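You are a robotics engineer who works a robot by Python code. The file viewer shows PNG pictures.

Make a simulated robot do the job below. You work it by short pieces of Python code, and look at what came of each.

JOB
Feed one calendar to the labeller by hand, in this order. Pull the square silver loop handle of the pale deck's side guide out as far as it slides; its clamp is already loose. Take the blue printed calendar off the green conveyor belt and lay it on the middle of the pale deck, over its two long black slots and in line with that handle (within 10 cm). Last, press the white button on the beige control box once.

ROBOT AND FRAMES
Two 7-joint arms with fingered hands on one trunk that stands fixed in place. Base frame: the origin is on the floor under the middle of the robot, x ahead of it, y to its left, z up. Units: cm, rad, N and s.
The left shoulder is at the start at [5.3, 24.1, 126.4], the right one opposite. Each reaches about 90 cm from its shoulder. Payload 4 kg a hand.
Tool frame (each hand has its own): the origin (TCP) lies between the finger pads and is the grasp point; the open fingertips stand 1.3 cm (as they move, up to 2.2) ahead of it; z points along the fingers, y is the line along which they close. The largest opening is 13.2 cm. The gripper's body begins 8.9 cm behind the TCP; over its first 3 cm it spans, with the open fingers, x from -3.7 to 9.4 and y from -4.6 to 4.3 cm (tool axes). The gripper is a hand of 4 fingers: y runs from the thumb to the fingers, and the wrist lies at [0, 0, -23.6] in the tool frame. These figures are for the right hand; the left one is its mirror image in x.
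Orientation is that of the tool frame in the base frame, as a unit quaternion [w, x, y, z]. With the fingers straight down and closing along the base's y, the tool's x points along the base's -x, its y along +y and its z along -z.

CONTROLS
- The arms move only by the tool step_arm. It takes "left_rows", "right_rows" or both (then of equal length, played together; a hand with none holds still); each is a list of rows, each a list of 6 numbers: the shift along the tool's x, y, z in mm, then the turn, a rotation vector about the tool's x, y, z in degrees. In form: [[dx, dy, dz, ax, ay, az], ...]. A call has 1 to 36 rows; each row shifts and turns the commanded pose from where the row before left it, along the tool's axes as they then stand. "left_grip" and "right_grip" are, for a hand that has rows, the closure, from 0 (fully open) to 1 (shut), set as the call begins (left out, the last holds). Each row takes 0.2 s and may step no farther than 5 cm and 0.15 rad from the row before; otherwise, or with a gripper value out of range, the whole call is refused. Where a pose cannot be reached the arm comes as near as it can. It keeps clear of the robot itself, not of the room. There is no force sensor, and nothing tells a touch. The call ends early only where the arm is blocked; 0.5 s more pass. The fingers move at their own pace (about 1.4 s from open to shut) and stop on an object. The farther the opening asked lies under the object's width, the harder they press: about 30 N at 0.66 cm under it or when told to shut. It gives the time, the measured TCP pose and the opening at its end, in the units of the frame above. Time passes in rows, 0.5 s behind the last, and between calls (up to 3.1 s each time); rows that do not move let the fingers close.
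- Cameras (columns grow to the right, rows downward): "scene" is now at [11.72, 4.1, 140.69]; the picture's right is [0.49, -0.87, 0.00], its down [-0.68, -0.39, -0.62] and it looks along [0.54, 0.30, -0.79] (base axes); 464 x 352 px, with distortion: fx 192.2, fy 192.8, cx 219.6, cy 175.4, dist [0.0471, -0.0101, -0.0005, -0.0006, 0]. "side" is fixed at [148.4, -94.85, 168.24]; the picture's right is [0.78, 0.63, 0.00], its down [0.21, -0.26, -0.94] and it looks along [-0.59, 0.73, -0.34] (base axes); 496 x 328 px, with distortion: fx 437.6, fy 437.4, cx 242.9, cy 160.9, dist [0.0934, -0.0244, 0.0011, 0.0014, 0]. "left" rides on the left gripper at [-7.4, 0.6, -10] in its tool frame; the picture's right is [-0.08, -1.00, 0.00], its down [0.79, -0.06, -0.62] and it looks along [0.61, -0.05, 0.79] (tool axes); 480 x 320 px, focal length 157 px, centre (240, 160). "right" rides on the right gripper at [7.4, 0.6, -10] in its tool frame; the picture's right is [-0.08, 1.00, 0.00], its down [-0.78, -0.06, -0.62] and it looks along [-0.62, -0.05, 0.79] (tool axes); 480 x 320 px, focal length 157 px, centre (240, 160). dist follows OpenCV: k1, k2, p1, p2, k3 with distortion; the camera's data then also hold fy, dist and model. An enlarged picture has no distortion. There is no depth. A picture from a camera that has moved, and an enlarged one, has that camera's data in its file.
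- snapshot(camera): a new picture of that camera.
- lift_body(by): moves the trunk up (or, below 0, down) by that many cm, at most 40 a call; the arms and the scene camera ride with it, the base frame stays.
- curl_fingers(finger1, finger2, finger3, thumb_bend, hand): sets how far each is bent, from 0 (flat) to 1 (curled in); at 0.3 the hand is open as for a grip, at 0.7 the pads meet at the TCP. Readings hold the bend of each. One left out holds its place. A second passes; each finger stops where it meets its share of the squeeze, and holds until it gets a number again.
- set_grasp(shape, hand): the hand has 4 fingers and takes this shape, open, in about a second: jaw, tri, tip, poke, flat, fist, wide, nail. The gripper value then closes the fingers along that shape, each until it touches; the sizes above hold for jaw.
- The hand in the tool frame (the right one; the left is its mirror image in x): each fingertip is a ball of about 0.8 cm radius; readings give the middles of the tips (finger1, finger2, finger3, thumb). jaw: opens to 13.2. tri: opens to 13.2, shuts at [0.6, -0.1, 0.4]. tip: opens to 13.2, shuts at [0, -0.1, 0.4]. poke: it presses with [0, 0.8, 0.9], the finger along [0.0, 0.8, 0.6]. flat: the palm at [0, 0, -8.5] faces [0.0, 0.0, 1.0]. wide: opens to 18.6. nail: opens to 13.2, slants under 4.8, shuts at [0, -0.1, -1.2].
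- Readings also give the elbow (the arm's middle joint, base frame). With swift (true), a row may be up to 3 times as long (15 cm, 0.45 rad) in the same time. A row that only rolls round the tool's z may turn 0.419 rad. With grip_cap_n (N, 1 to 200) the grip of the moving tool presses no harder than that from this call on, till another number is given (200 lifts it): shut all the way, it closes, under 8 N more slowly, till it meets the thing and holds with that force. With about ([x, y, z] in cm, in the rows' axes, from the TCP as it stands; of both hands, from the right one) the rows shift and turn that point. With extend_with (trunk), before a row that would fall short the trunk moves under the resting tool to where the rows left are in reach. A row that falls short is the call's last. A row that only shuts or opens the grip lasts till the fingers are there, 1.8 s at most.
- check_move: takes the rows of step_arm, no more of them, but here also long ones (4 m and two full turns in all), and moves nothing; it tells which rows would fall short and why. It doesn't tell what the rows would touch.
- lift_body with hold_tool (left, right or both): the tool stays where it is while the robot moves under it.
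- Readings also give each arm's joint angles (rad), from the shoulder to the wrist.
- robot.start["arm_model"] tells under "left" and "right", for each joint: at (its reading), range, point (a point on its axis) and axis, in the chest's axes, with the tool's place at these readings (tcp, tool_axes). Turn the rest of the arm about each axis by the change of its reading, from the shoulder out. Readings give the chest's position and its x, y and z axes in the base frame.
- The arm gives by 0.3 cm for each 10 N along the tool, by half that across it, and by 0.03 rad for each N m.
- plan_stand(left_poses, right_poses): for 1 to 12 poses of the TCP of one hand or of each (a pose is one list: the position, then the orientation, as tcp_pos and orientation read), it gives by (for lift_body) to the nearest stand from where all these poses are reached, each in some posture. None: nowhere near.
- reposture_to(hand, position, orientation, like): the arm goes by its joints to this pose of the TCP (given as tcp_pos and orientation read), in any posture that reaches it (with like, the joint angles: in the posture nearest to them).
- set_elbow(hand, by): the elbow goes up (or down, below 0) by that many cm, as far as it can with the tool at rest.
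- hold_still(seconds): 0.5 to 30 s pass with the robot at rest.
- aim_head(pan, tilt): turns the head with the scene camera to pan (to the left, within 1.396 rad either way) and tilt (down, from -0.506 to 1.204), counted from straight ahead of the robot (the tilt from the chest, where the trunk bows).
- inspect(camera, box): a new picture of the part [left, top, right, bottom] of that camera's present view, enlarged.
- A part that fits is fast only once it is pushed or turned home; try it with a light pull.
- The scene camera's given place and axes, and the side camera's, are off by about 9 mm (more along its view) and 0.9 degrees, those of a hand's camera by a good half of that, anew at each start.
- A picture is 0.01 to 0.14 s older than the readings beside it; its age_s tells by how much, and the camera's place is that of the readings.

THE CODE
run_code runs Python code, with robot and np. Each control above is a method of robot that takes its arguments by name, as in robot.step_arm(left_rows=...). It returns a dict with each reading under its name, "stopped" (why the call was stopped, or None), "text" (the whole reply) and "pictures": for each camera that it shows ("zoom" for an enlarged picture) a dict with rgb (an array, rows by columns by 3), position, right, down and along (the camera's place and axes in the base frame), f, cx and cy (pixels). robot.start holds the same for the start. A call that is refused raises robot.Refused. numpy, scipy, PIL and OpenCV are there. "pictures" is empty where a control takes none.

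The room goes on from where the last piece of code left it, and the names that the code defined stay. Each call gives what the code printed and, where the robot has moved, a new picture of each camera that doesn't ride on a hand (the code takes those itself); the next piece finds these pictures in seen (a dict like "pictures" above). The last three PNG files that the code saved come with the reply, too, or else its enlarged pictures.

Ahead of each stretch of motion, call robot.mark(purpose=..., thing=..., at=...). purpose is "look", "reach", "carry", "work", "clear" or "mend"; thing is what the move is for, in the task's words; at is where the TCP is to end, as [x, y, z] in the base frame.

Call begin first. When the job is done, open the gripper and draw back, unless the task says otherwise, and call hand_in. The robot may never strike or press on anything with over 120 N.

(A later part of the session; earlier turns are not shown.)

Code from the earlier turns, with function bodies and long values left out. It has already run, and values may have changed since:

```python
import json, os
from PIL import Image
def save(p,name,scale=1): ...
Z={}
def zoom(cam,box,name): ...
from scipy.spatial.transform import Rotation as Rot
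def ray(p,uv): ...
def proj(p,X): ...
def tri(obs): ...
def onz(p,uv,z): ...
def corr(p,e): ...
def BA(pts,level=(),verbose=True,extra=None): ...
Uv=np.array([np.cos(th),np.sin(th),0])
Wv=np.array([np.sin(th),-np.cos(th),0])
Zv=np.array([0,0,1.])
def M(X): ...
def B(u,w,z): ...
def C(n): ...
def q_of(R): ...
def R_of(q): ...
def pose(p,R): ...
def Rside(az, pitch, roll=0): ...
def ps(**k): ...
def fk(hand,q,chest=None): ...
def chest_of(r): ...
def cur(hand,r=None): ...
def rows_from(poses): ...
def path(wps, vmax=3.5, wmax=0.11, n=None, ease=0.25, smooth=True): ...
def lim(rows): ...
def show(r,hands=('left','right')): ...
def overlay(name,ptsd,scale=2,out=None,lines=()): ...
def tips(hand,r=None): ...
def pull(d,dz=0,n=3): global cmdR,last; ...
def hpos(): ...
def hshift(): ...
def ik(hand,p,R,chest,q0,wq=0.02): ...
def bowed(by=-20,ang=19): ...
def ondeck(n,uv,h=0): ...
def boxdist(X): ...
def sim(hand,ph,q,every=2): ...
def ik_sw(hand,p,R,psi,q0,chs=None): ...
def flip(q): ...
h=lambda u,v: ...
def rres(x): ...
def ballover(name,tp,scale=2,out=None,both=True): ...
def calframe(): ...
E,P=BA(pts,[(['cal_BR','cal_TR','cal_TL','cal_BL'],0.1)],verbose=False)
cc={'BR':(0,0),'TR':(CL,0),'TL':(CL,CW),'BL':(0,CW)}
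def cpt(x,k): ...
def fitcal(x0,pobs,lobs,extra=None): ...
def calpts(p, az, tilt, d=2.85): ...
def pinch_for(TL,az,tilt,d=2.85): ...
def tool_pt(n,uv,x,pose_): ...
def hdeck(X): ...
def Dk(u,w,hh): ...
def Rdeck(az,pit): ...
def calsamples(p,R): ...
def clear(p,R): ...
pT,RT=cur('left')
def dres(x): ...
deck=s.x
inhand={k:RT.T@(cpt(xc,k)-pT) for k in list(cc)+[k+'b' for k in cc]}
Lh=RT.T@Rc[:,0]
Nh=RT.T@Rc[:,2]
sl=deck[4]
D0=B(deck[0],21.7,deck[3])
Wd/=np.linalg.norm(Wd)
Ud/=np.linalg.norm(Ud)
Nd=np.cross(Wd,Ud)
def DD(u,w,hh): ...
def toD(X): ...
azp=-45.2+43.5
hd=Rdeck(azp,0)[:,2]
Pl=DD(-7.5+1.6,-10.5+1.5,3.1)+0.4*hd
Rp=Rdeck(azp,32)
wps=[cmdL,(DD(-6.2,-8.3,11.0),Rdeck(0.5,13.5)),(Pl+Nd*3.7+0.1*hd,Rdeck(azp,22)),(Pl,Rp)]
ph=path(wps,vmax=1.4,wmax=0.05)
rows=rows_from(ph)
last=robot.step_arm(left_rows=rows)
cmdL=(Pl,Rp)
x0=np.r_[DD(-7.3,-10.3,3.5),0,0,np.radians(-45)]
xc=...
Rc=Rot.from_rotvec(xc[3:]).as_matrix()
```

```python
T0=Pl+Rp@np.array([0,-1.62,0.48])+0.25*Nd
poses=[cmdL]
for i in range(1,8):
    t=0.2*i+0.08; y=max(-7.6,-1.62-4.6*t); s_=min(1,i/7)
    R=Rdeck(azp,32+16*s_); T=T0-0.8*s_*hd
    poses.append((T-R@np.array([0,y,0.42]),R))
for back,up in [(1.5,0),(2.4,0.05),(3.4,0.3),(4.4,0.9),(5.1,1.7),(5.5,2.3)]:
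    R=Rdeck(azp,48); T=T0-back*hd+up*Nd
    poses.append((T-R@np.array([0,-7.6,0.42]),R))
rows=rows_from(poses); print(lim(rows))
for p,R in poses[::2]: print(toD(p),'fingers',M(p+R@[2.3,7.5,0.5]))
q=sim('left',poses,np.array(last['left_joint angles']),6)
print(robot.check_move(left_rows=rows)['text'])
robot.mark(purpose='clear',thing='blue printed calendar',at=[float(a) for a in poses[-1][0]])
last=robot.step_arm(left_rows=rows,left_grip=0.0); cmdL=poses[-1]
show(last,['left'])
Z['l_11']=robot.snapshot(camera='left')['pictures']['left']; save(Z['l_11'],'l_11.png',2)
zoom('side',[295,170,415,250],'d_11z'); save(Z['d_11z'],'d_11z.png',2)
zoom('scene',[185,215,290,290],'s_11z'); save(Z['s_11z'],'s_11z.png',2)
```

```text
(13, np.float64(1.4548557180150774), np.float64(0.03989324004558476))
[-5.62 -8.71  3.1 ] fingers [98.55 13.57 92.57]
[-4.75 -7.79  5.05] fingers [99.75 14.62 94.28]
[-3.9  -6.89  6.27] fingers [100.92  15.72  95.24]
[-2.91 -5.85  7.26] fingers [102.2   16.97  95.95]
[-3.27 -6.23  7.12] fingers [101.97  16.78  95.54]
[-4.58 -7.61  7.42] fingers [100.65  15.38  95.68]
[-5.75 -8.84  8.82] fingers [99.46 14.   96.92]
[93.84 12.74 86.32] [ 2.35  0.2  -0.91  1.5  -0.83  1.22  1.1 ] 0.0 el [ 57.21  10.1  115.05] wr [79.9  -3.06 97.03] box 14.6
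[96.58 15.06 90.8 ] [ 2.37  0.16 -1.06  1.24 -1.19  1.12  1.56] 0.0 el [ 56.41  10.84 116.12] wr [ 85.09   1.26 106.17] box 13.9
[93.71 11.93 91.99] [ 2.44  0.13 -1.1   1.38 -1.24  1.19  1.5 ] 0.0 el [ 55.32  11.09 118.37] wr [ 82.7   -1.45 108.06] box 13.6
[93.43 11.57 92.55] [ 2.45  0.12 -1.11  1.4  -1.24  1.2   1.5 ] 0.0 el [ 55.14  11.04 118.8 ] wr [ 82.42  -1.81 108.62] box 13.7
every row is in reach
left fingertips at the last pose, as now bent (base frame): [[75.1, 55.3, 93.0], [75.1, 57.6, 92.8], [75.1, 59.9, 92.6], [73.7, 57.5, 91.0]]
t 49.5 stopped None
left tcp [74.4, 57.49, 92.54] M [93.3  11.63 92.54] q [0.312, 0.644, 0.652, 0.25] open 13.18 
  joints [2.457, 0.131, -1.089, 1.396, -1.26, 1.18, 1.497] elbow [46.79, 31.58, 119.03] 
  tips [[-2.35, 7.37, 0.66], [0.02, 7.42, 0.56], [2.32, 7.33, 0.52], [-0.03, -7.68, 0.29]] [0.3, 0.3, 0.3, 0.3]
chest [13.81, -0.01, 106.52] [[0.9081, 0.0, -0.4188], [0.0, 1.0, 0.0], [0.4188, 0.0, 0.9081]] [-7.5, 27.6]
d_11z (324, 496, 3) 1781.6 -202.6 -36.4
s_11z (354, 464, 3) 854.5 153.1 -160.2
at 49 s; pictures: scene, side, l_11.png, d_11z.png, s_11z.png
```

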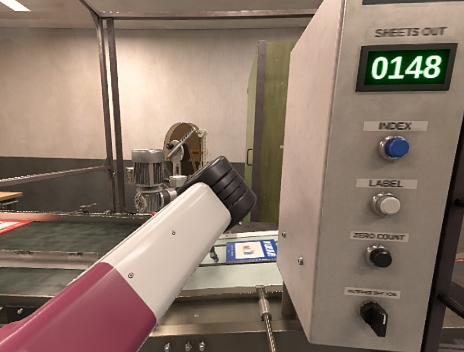

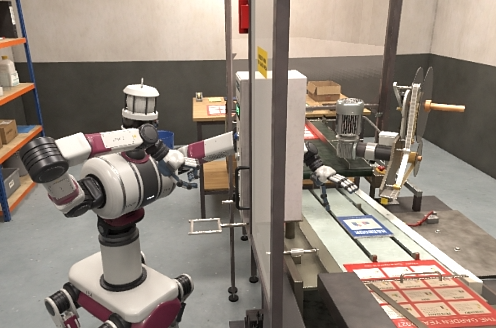

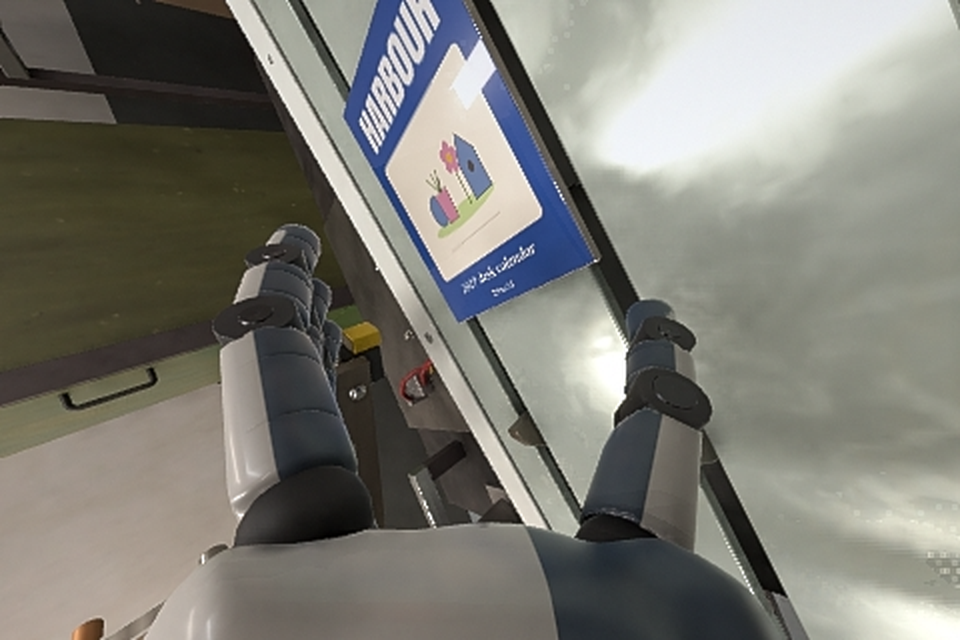

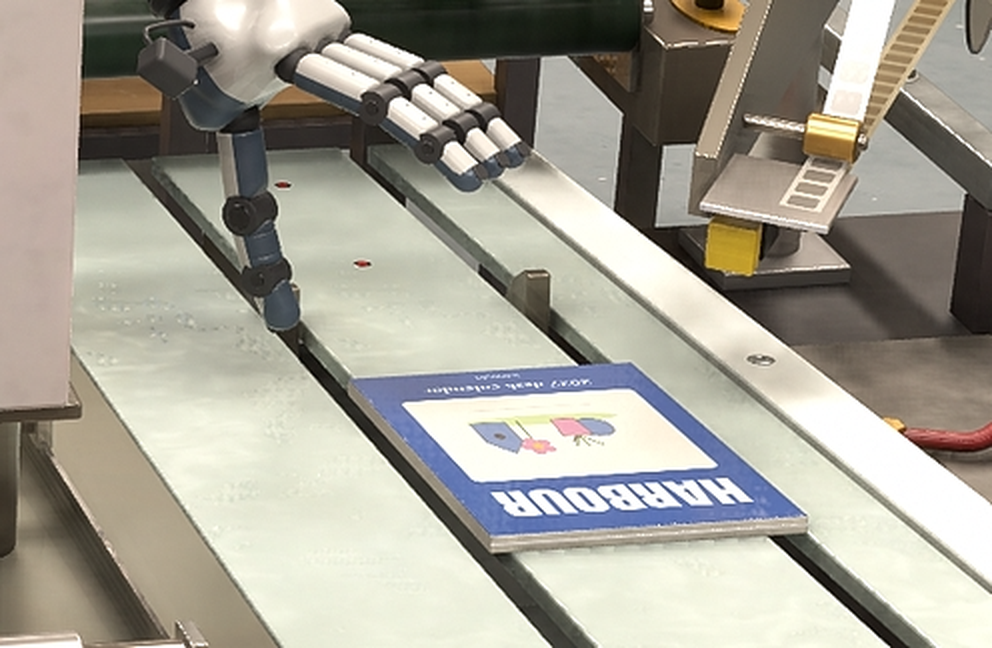

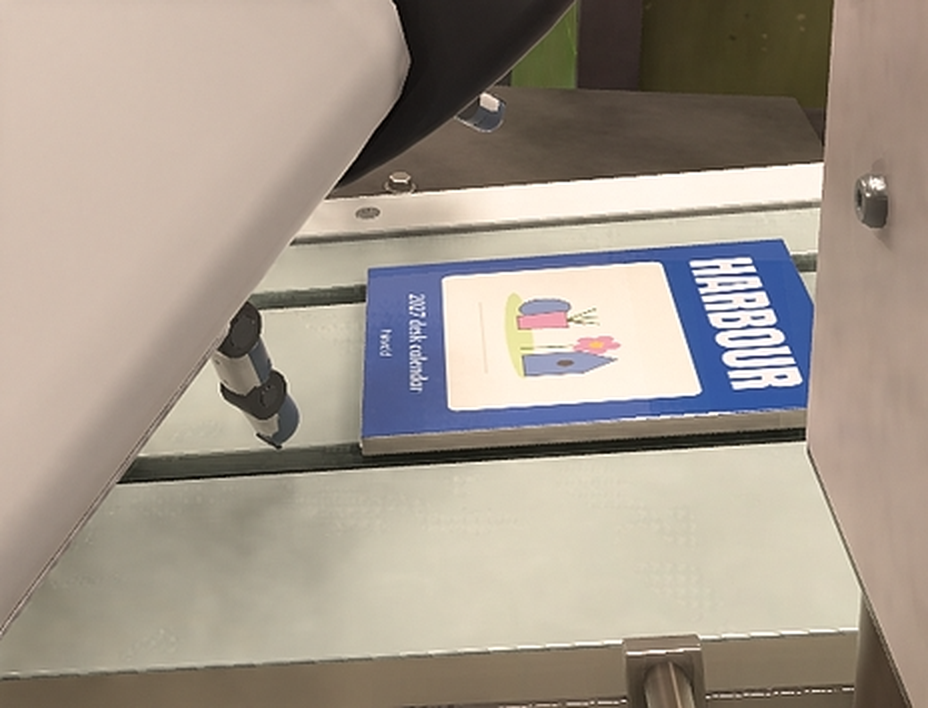

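```python
x0=np.r_[DD(-7.3,-10.3,0.8),0,0,np.radians(-45)]
xc=fitcal(x0,[('l_11','BR',h(594,260)),('l_11','BL',h(457,322)),('l_11','TL',h(343,115)),('d_11z','BR',h(349,380)),('d_11z','TR',h(493,539)),('d_11z','TL',h(808,517)),('d_11z','TLb',h(807,531)),('d_11z','BL',h(631,363)),('s_11z','TL',h(783,239)),('s_11z','BL',h(369,268)),('s_11z','BR',h(360,437))],[])
for k in ['BRb','TRb','TLb','BLb']: print(k,toD(cpt(xc,k)))
print('centre',toD(np.mean([cpt(xc,k) for k in cc],axis=0)),'slots',deck[1]-deck[2]/2,deck[1]+deck[2]/2, 'handle W',M(P['H_T'])[1],M(P['rod_end'])[1])
ch=chest_of(last)
print('button',M(P['white']))
# left retreat
Lend=(B(76,-2,101),Rside(12,48))
phL=path([cmdL,(B(88,7,96),Rside(2,47)),Lend],vmax=2.8)
q=sim('left',phL,np.array(last['left_joint angles']),3)
# right press options
for az,pit in [(45,20),(55,20),(60,25),(55,10)]:
    Rb=Rside(az,pit); tip=np.array([-0.06,0.15,0.42])
    Pb=P['white']-0.9*Uv-Rb@tip
    print('==',az,pit)
    q=sim('right',path([cur('right'),(Pb-4*Uv,Rb),(Pb+0.6*Uv,Rb)],vmax=2.5),np.array(last['right_joint angles']),4)
```

```text
res [-0.07 -0.74  0.36 -0.5   0.12 -0.16  0.19  0.32 -0.4  -0.06 -0.11  0.13 -0.09  0.52  0.3   0.26 -0.36 -0.38 -0.32 -0.4  -0.32 -0.23]
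BR [92.32 11.9  84.1 ]
TR [92.35 32.74 86.68]
TL [107.35  32.71  86.69]
BL [107.32  11.87  84.11]
tilt 7.052098486289645 az long -45.10277370768411
BRb [-7.15 -9.81  0.19]
TRb [-7.3  11.19  0.28]
TLb [ 7.7  11.3   0.28]
BLb [ 7.85 -9.7   0.19]
centre [0.28 0.74 1.04] slots 6.109889179082783 8.005664721421521 handle W 21.80071346532965 21.891865773808195
button [ 49.24  32.67 119.8 ]
[93.43 11.57 92.55] [ 2.46  0.13 -1.09  1.39 -1.26  1.18  1.5 ] 0.0 el [ 55.05  10.56 119.16] wr [ 82.42  -1.81 108.62] box 14.1
[89.95  8.61 94.84] [ 2.53  0.04 -1.16  1.58 -1.3   1.2   1.44] 0.0 el [ 52.42  12.08 121.93] wr [ 78.4   -3.22 111.72] box 12.6
[84.11  3.96 97.92] [ 2.64 -0.06 -1.25  1.85 -1.36  1.23  1.37] 0.0 el [ 48.66  13.2  125.44] wr [ 71.74  -6.23 115.29] box 11.7
[ 78.02  -0.54 100.28] [ 2.74 -0.13 -1.35  2.07 -1.43  1.27  1.32] 0.0 el [ 45.39  13.33 128.25] wr [ 64.93  -9.52 117.8 ] box 12.5
[ 76.  -2. 101.] [ 2.77 -0.15 -1.39  2.14 -1.46  1.28  1.3 ] 0.0 el [ 44.38  13.24 129.07] wr [ 62.7  -10.57 118.56] box 13.1
== 45 20
[ 34.98  31.01 109.86] [ 2.88  0.6   1.5   2.24 -1.26 -0.97  0.89] 0.0 el [ -3.88  53.73 128.66] wr [ 19.8   32.48 127.92] box 30.9
[ 38.84  32.04 116.27] [ 2.91  0.61  1.5   2.21 -1.49 -0.86  1.03] 0.0 el [ -4.94  53.36 129.13] wr [ 19.45  32.92 129.75] box 31.3
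[ 46.12  32.64 119.97] [ 2.83  0.5   1.48  2.12 -1.95 -0.79  1.34] 0.0 el [ -0.45  53.18 128.7 ] wr [ 23.91  32.72 128.04] box 26.8
[ 48.49  32.61 119.8 ] [ 2.8   0.45  1.47  2.06 -1.97 -0.77  1.33] 0.0 el [  1.56  52.72 128.64] wr [ 26.28  32.7  127.88] box 24.4
== 55 20
[ 34.98  31.01 109.86] [ 2.88  0.6   1.5   2.24 -1.26 -0.97  0.89] 0.0 el [ -3.88  53.73 128.66] wr [ 19.8   32.48 127.92] box 30.9
[ 38.83  32.09 116.27] [ 2.86  0.65  1.52  2.19 -1.43 -0.82  0.89] 0.0 el [ -5.16  54.69 127.62] wr [ 19.62  34.83 129.75] box 31.1
[ 46.12  32.72 119.97] [ 2.74  0.58  1.51  2.09 -1.81 -0.63  1.04] 0.0 el [ -1.29  55.52 126.07] wr [ 24.26  36.65 128.04] box 26.4
[ 48.49  32.69 119.8 ] [ 2.72  0.52  1.5   2.02 -1.83 -0.61  1.03] 0.0 el [  0.76  55.07 126.1 ] wr [ 26.63  36.63 127.88] box 24.1
== 60 25
[ 34.98  31.01 109.86] [ 2.88  0.6   1.5   2.24 -1.26 -0.97  0.89] 0.0 el [ -3.88  53.73 128.66] wr [ 19.8   32.48 127.92] box 30.9
[ 38.83  32.12 116.29] [ 2.83  0.64  1.55  2.14 -1.33 -0.85  0.76] 0.0 el [ -4.62  55.04 127.16] wr [ 20.36  35.64 130.61] box 30.3
[ 46.12  32.76 120.  ] [ 2.72  0.57  1.54  1.99 -1.5  -0.64  0.69] 0.0 el [ -0.84  55.77 125.62] wr [ 25.45  38.38 129.99] box 25.3
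[ 48.5   32.73 119.84] [ 2.7   0.51  1.53  1.93 -1.5  -0.63  0.68] 0.0 el [  1.21  55.29 125.65] wr [ 27.82  38.35 129.82] box 22.9
== 55 10
[ 34.98  31.01 109.86] [ 2.88  0.6   1.5   2.24 -1.26 -0.97  0.89] 0.0 el [ -3.88  53.73 128.66] wr [ 19.8   32.48 127.92] box 30.9
[ 37.82  31.95 115.38] [ 2.86  0.68  1.51  2.26 -1.51 -0.8   0.97] 0.0 el [ -6.23  55.04 127.2 ] wr [ 18.16  34.63 128.22] box 32.5
[ 44.06  32.69 119.75] [ 2.6   0.67  1.59  2.26 -2.24 -0.66  1.34] 0.0 el [ -2.31  58.24 122.04] wr [ 21.15  36.82 123.85] box 29.5
[ 48.5   32.69 119.73] [ 2.57  0.56  1.57  2.13 -2.27 -0.63  1.32] 0.0 el [  1.48  57.51 122.1 ] wr [ 25.59  36.82 123.82] box 25.1
at 49 s; pictures: none, as the robot has not moved
```

```python
Lend=(B(77,-9,102),Rside(20,48))
phL=path([cmdL,(B(88.5,5.5,96),Rside(4,47)),Lend],vmax=3.0)
q=sim('left',phL,np.array(last['left_joint angles']),3)
rows=rows_from(phL); print(lim(rows))
robot.mark(purpose='clear',thing='blue printed calendar',at=[float(a) for a in Lend[0]])
last=robot.step_arm(left_rows=rows); cmdL=Lend
show(last,['left'])
Rb=Rside(50,18); tipc=np.array([-0.06,0.15,0.42])
Pb=P['white']-0.9*Uv-Rb@tipc
preB=Pb-3.0*Uv
phR=path([cur('right'),(Pb-7*Uv+[0,0,-2.2],Rside(50,27)),(preB,Rb)],vmax=2.2,wmax=0.08)
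rows=rows_from(phR); print(lim(rows))
print('max U of knuckles',max(M(p+R@np.array([x,y,z]))[0]+r for p,R in phR for x in(-2.3,2.3) for y,z,r in[(5.7,-3.9,1.2),(3.2,-2.0,1.0)]))
print(robot.check_move(right_rows=rows)['text'])
robot.mark(purpose='reach',thing='white button',at=[float(a) for a in Pb])
last=robot.step_arm(right_rows=rows); cmdR=(preB,Rb)
show(last,['right'])
zoom('right',[190,90,310,200],'r_12z'); ballover('r_12z',{'t':tips('right')['t3'],'w':P['white']},both=False)
zoom('scene',[335,150,455,260],'s_12z'); ballover('s_12z',{'t':tips('right')['t3'],'w':P['white']},both=False)
zoom('side',[195,110,255,165],'d_12z'); ballover('d_12z',{'t':tips('right')['t3'],'w':P['white']},both=False)
for n in ['r_12z','s_12z','d_12z']: os.remove(n+'.png')
```

```text
[93.43 11.57 92.55] [ 2.46  0.13 -1.09  1.39 -1.26  1.18  1.5 ] 0.0 el [ 55.05  10.56 119.16] wr [ 82.42  -1.81 108.62] box 14.1
[90.43  7.88 94.7 ] [ 2.53  0.06 -1.16  1.57 -1.3   1.19  1.45] 0.0 el [ 52.8   11.7  121.77] wr [ 78.66  -3.79 111.55] box 13.0
[85.31  1.52 97.91] [ 2.63 -0.01 -1.28  1.82 -1.36  1.22  1.4 ] 0.0 el [ 49.82  12.11 125.24] wr [ 72.39  -7.99 115.26] box 12.6
[ 80.11  -5.05 100.55] [ 2.73 -0.04 -1.4   2.01 -1.43  1.25  1.36] 0.0 el [ 47.78  11.14 128.08] wr [ 66.21 -12.79 118.03] box 13.9
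[ 77.  -9. 102.] [ 2.78 -0.04 -1.49  2.09 -1.48  1.27  1.33] 0.0 el [ 46.87  10.14 129.55] wr [ 62.64 -15.64 119.56] box 15.1
(12, np.float64(2.9326713164380593), np.float64(0.04812462832082089))
t 53.1 stopped None
left tcp [48.18, 60.79, 102.19] M [ 77.02  -9.19 102.19] q [0.208, 0.536, 0.764, 0.293] open 13.18 
  joints [2.686, -0.038, -1.587, 2.091, -1.442, 1.4, 1.347] elbow [43.13, 25.79, 127.07] 
  tips [[-2.35, 7.37, 0.66], [0.02, 7.42, 0.56], [2.32, 7.33, 0.52], [0.04, -7.67, 0.41]] [0.3, 0.3, 0.3, 0.3]
chest [14.23, 0.03, 106.2] [[0.9024, 0.0, -0.4309], [0.0, 1.0, 0.0001], [0.4309, -0.0001, 0.9024]] [-7.5, 27.6]
(9, np.float64(2.1135130623022276), np.float64(0.07841818106837582))
max U of knuckles 45.18943915817926
every row is in reach
right fingertips at the last pose, as now bent (base frame): [[51.4, 7.9, 121.7], [53.2, 6.4, 121.7], [54.9, 4.9, 121.7], [55.2, 8.8, 119.6]]
t 55.4 stopped None
right tcp [55.03, 8.47, 119.82] M [ 45.02  32.77 119.82] q [0.203, 0.276, 0.76, 0.552] open 0.0 
  joints [2.651, 0.576, 1.663, 2.173, -1.976, -0.838, 1.201] elbow [40.17, -40.17, 123.53] 
  tips [[2.31, 1.08, -3.35], [0.04, 1.1, -3.21], [-2.29, 1.04, -3.28], [-0.07, 0.12, 0.42]] [0.81, 0.8, 0.81, 0.34]
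chest [14.16, -0.07, 106.3] [[0.9033, 0.0001, -0.4291], [0.0, 1.0, 0.0001], [0.4291, -0.0001, 0.9033]] [-7.5, 27.6]
r_12z (320, 480, 3) 455.7 210.9 203.6
s_12z (354, 464, 3) 633.4 -309.4 82.1
d_12z (324, 496, 3) 2577.8 353.1 299.8
at 55 s; pictures: scene, side, r_12z_b.png, s_12z_b.png, d_12z_b.png
```

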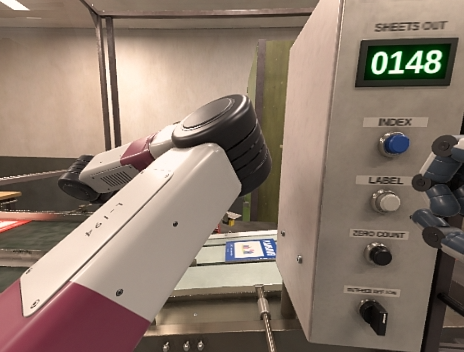

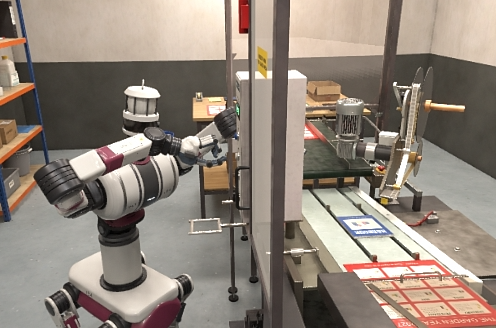

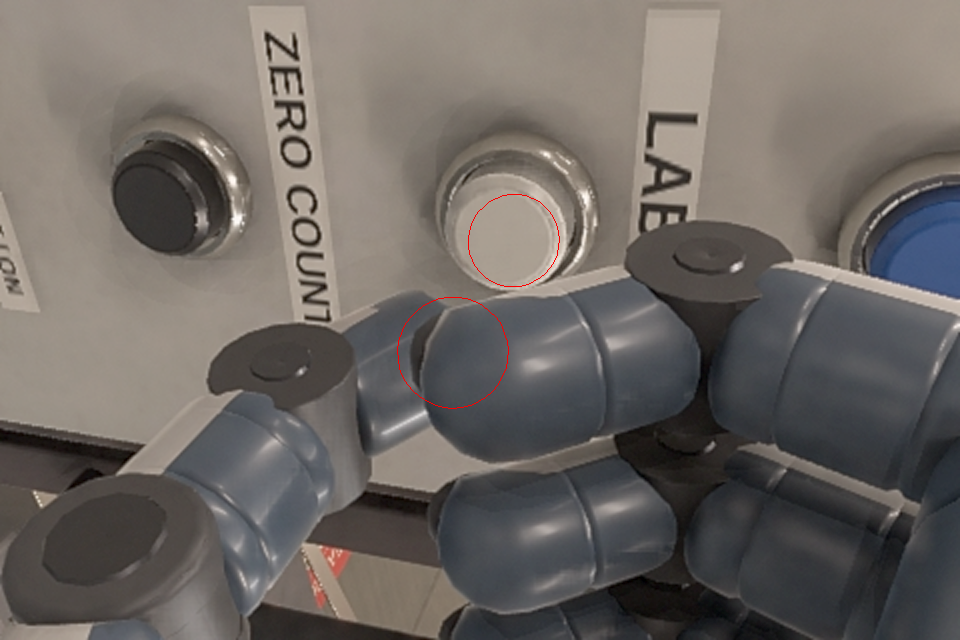

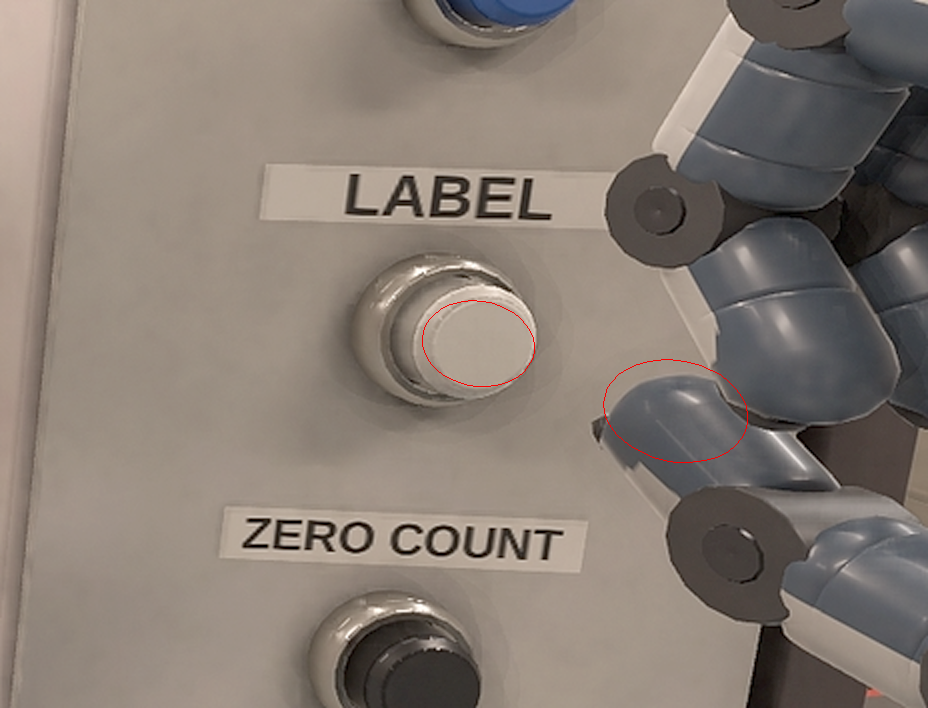

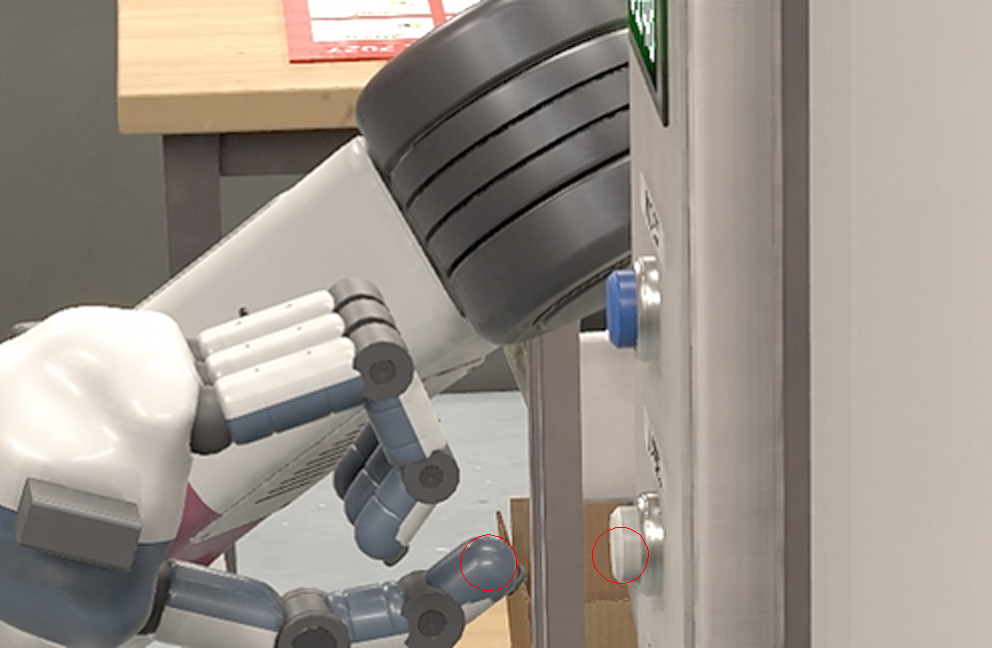

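```python
Pp=preB+3.5*Uv+[0,0,0.45]-0.1*Wv
rows=rows_from(path([cmdR,(preB+2.0*Uv+[0,0,0.42]-0.1*Wv,Rb),(Pp,Rb)],n=6,ease=0.35))
robot.mark(purpose='work',thing='white button',at=[float(a) for a in Pp])
last=robot.step_arm(right_rows=rows); cmdR=(Pp,Rb)
show(last,['right']); print('lag',M(cur('right')[0]-Pp))
zoom('right',[190,90,310,200],'r_13z'); save(Z['r_13z'],'r_13z.png',2)
zoom('scene',[335,150,455,260],'s_13z'); save(Z['s_13z'],'s_13z.png',2)
zoom('side',[195,110,255,165],'d_13z'); save(Z['d_13z'],'d_13z.png',2)
```

```text
t 56.9 stopped None
right tcp [57.09, 10.66, 120.06] M [ 48.02  32.66 120.06] q [0.202, 0.278, 0.76, 0.551] open 0.0 
  joints [2.618, 0.497, 1.656, 2.068, -1.99, -0.826, 1.168] elbow [41.94, -37.89, 123.46] 
  tips [[2.31, 1.08, -3.35], [0.04, 1.1, -3.21], [-2.29, 1.04, -3.28], [0.0, -0.04, 0.32]] [0.81, 0.8, 0.81, 0.34]
chest [13.91, -0.18, 106.34] [[0.9053, 0.0004, -0.4247], [0.0001, 1.0, 0.001], [0.4247, -0.0009, 0.9053]] [-7.5, 27.6]
lag [-0.37  0.11 -0.18]
r_13z (320, 480, 3) 455.7 210.9 203.6
s_13z (354, 464, 3) 633.4 -309.4 82.1
d_13z (324, 496, 3) 2577.8 353.1 299.8
at 58 s; pictures: scene, side, r_13z.png, s_13z.png, d_13z.png
```

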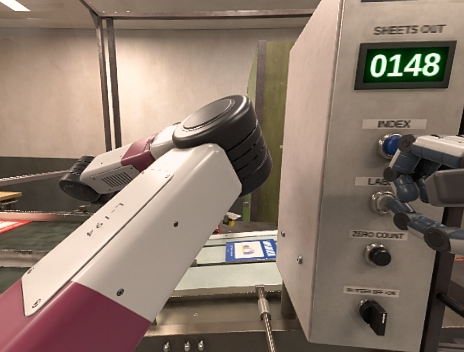

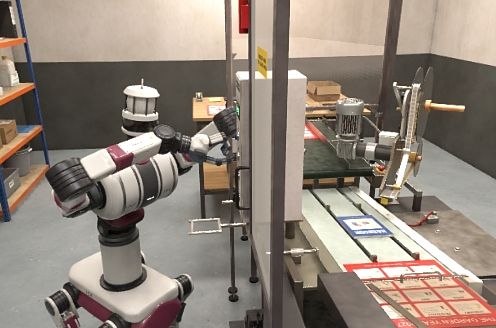

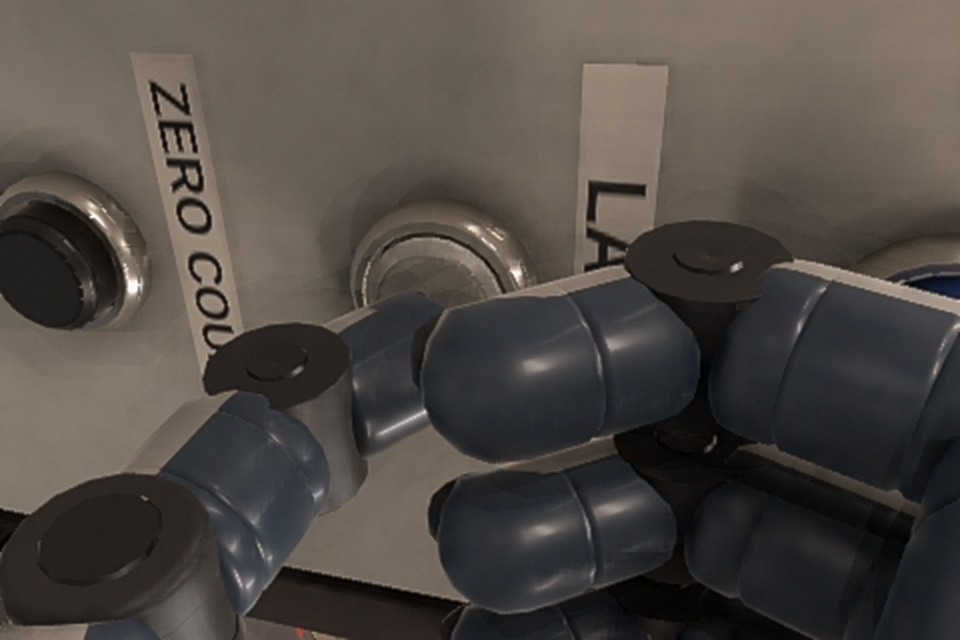

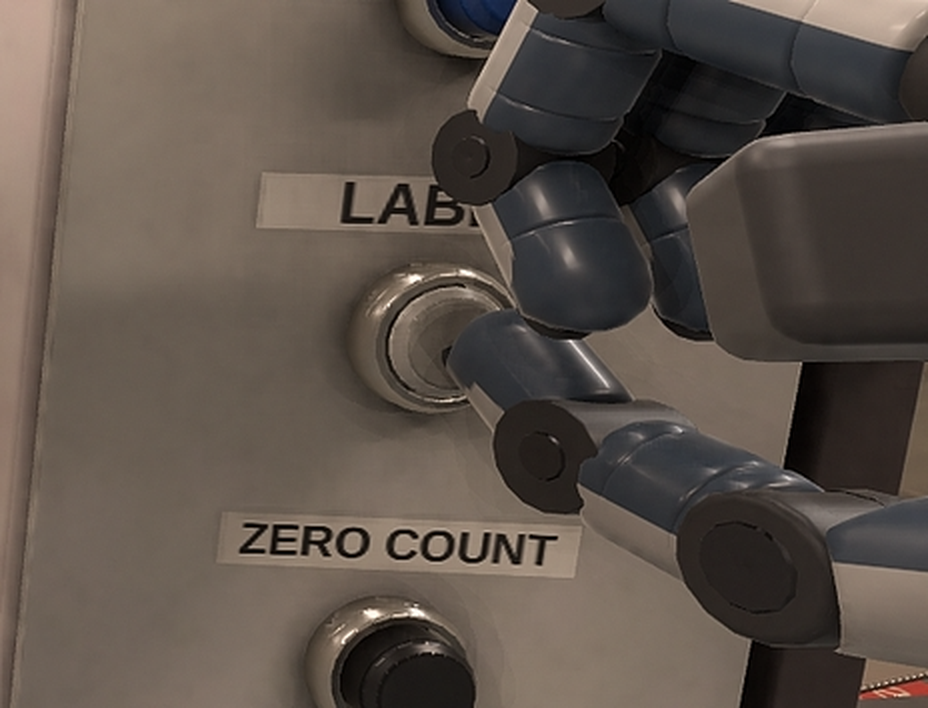

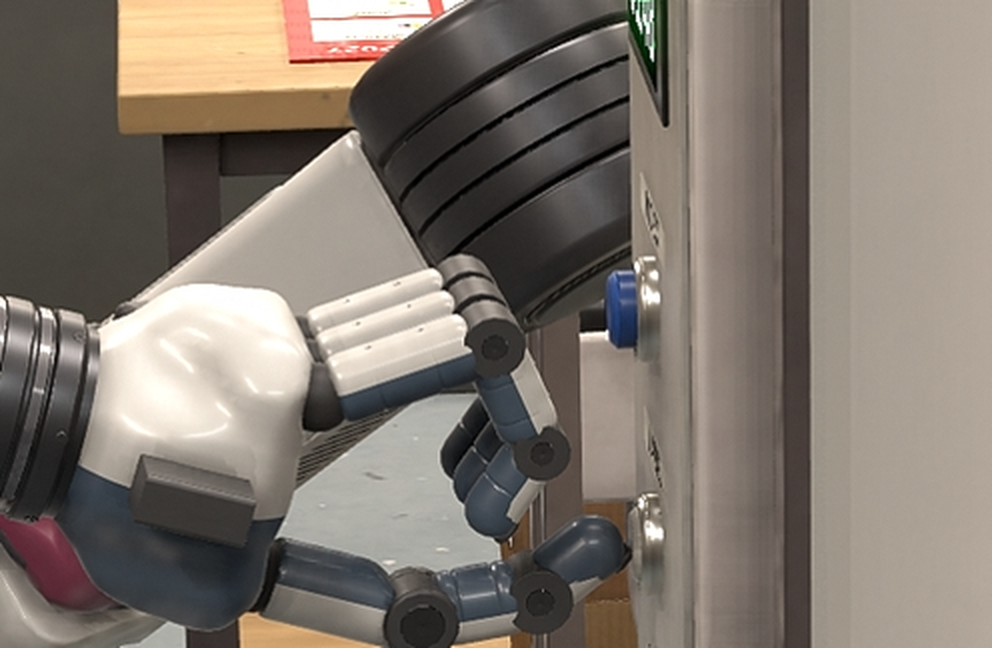

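```python
Pp2=Pp+0.25*Uv
last=robot.step_arm(right_rows=rows_from([cmdR,(Pp2,Rb)])); cmdR=(Pp2,Rb)
print('lag',M(cur('right')[0]-Pp2),last['right_fingertips'][3],last['stopped'])
zoom('side',[195,110,255,165],'d_14z')
ims=[Image.fromarray(Z[n]['rgb'][235:305,270:345]).resize((450,420),Image.LANCZOS) for n in('d_12z','d_13z','d_14z')]
o=Image.new('RGB',(1350,420)); [o.paste(im,(450*i,0)) for i,im in enumerate(ims)]; o.save('cmp.png'); os.remove('d_14z.png')
```

```text
lag [-0.6   0.11 -0.18] [0.0, -0.04, 0.32] None
d_14z (324, 496, 3) 2577.8 353.1 299.8
at 58 s; pictures: scene, side, cmp.png
```

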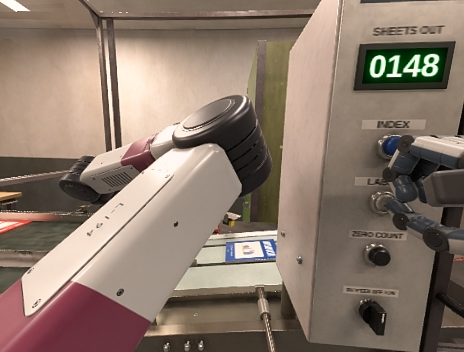

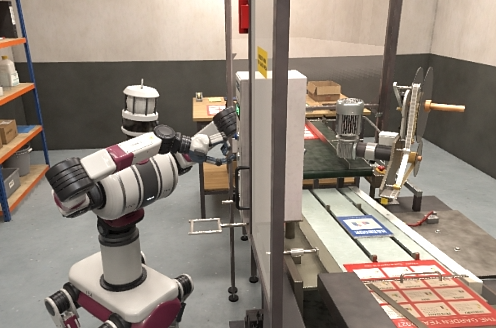

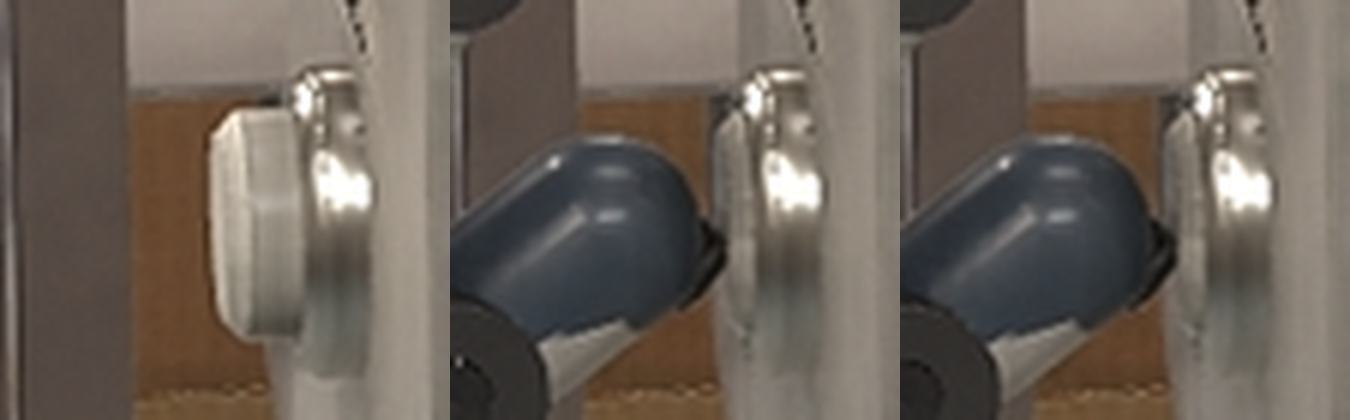

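```python
Rend=Rside(50,32); Pend=B(35,33,118)
ph=path([cmdR,(Pp2-4*Uv,Rb),(Pend,Rend)],vmax=2.4,wmax=0.08)
rows=rows_from(ph); print(lim(rows), robot.check_move(right_rows=rows)['text'])
robot.mark(purpose='clear',thing='white button',at=[float(a) for a in Pend])
last=robot.step_arm(right_rows=rows); cmdR=(Pend,Rend)
last=robot.set_grasp(shape='jaw',hand='right')
show(last)
print('handle out',hshift())
zoom('side',[180,130,440,300],'d_end'); save(Z['d_end'],'d_end.png',2)
zoom('scene',[200,30,460,345],'s_end'); save(Z['s_end'],'s_end.png',2)
zoom('side',[295,170,415,250],'d_15z'); save(Z['d_15z'],'d_15z.png',2)
```

```text
(8, np.float64(2.1896403628387233), np.float64(0.053652048990597834)) every row is in reach
right fingertips at the last pose, as now bent (base frame): [[45.0, 1.1, 120.6], [46.8, -0.4, 120.6], [48.5, -1.8, 120.6], [48.3, 1.5, 117.7]]
t 61.6 stopped None
left tcp [48.17, 60.59, 101.99] M [ 76.87  -9.05 101.99] q [0.208, 0.535, 0.764, 0.293] open 13.18 
  joints [2.667, -0.038, -1.597, 2.091, -1.433, 1.415, 1.351] elbow [43.2, 25.74, 126.13] 
  tips [[-2.35, 7.37, 0.66], [0.02, 7.42, 0.56], [2.32, 7.33, 0.52], [0.04, -7.67, 0.41]] [0.3, 0.3, 0.3, 0.3]
right tcp [48.31, 1.38, 117.93] M [ 35.25  33.06 117.93] q [0.165, 0.303, 0.822, 0.454] open 13.03 
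  joints [2.719, 0.735, 1.796, 2.272, -1.491, -1.038, 0.969] elbow [36.46, -44.7, 123.82] 
  tips [[2.31, 7.07, 0.65], [-0.04, 7.01, 0.66], [-2.32, 7.01, 0.58], [-0.11, -7.26, 0.53]] [0.32, 0.33, 0.33, 0.3]
chest [14.19, 0.02, 106.12] [[0.9035, 0.0, -0.4286], [0.0, 1.0, 0.0], [0.4286, 0.0, 0.9035]] [-7.5, 27.6]
handle out (3.9814814814814814, 0.95)
d_end (324, 496, 3) 842.7 122.1 59.4
s_end (354, 464, 3) 222.7 192.0 163.8
d_15z (324, 496, 3) 1781.6 -202.6 -36.4
at 62 s; pictures: scene, side, d_end.png, s_end.png, d_15z.png
```

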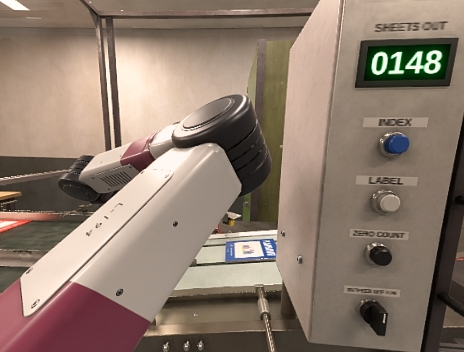

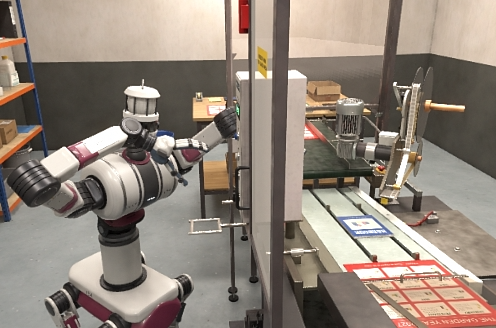

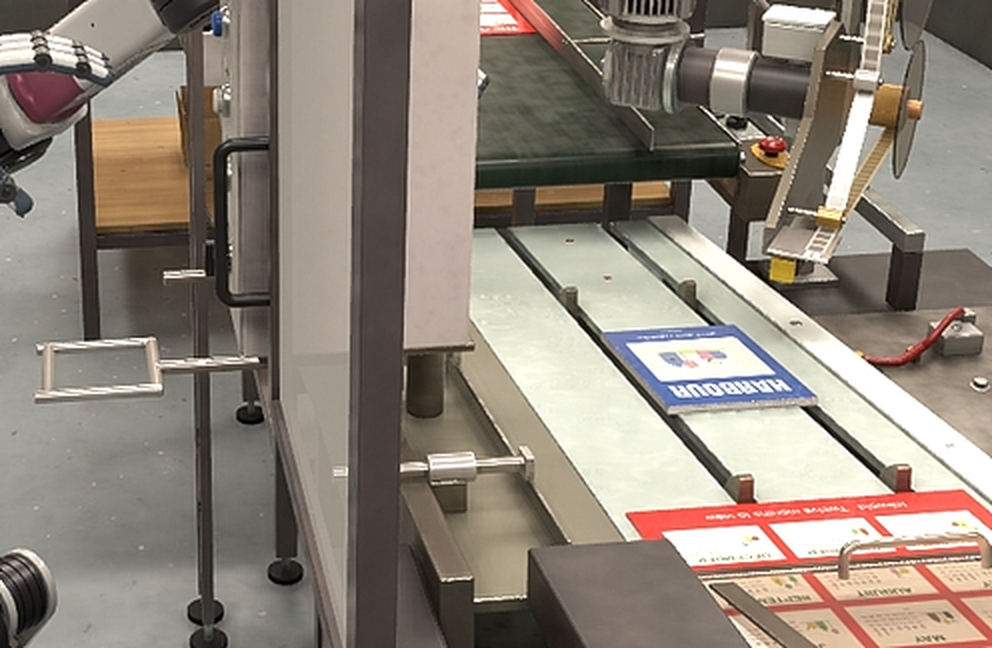

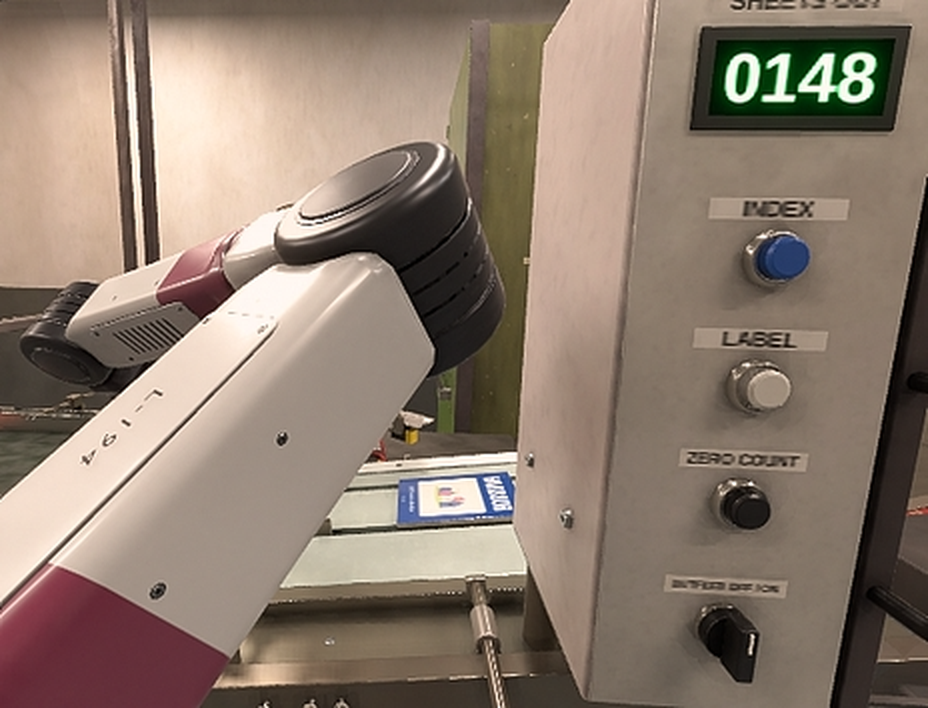

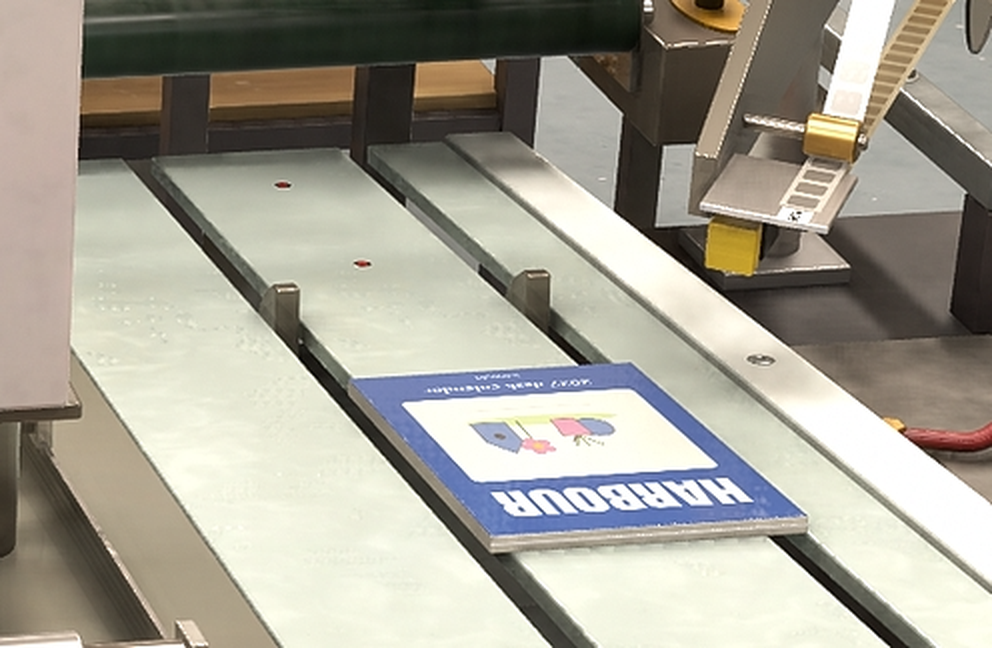

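Request:
hand_in()

```text
Handed in.
```

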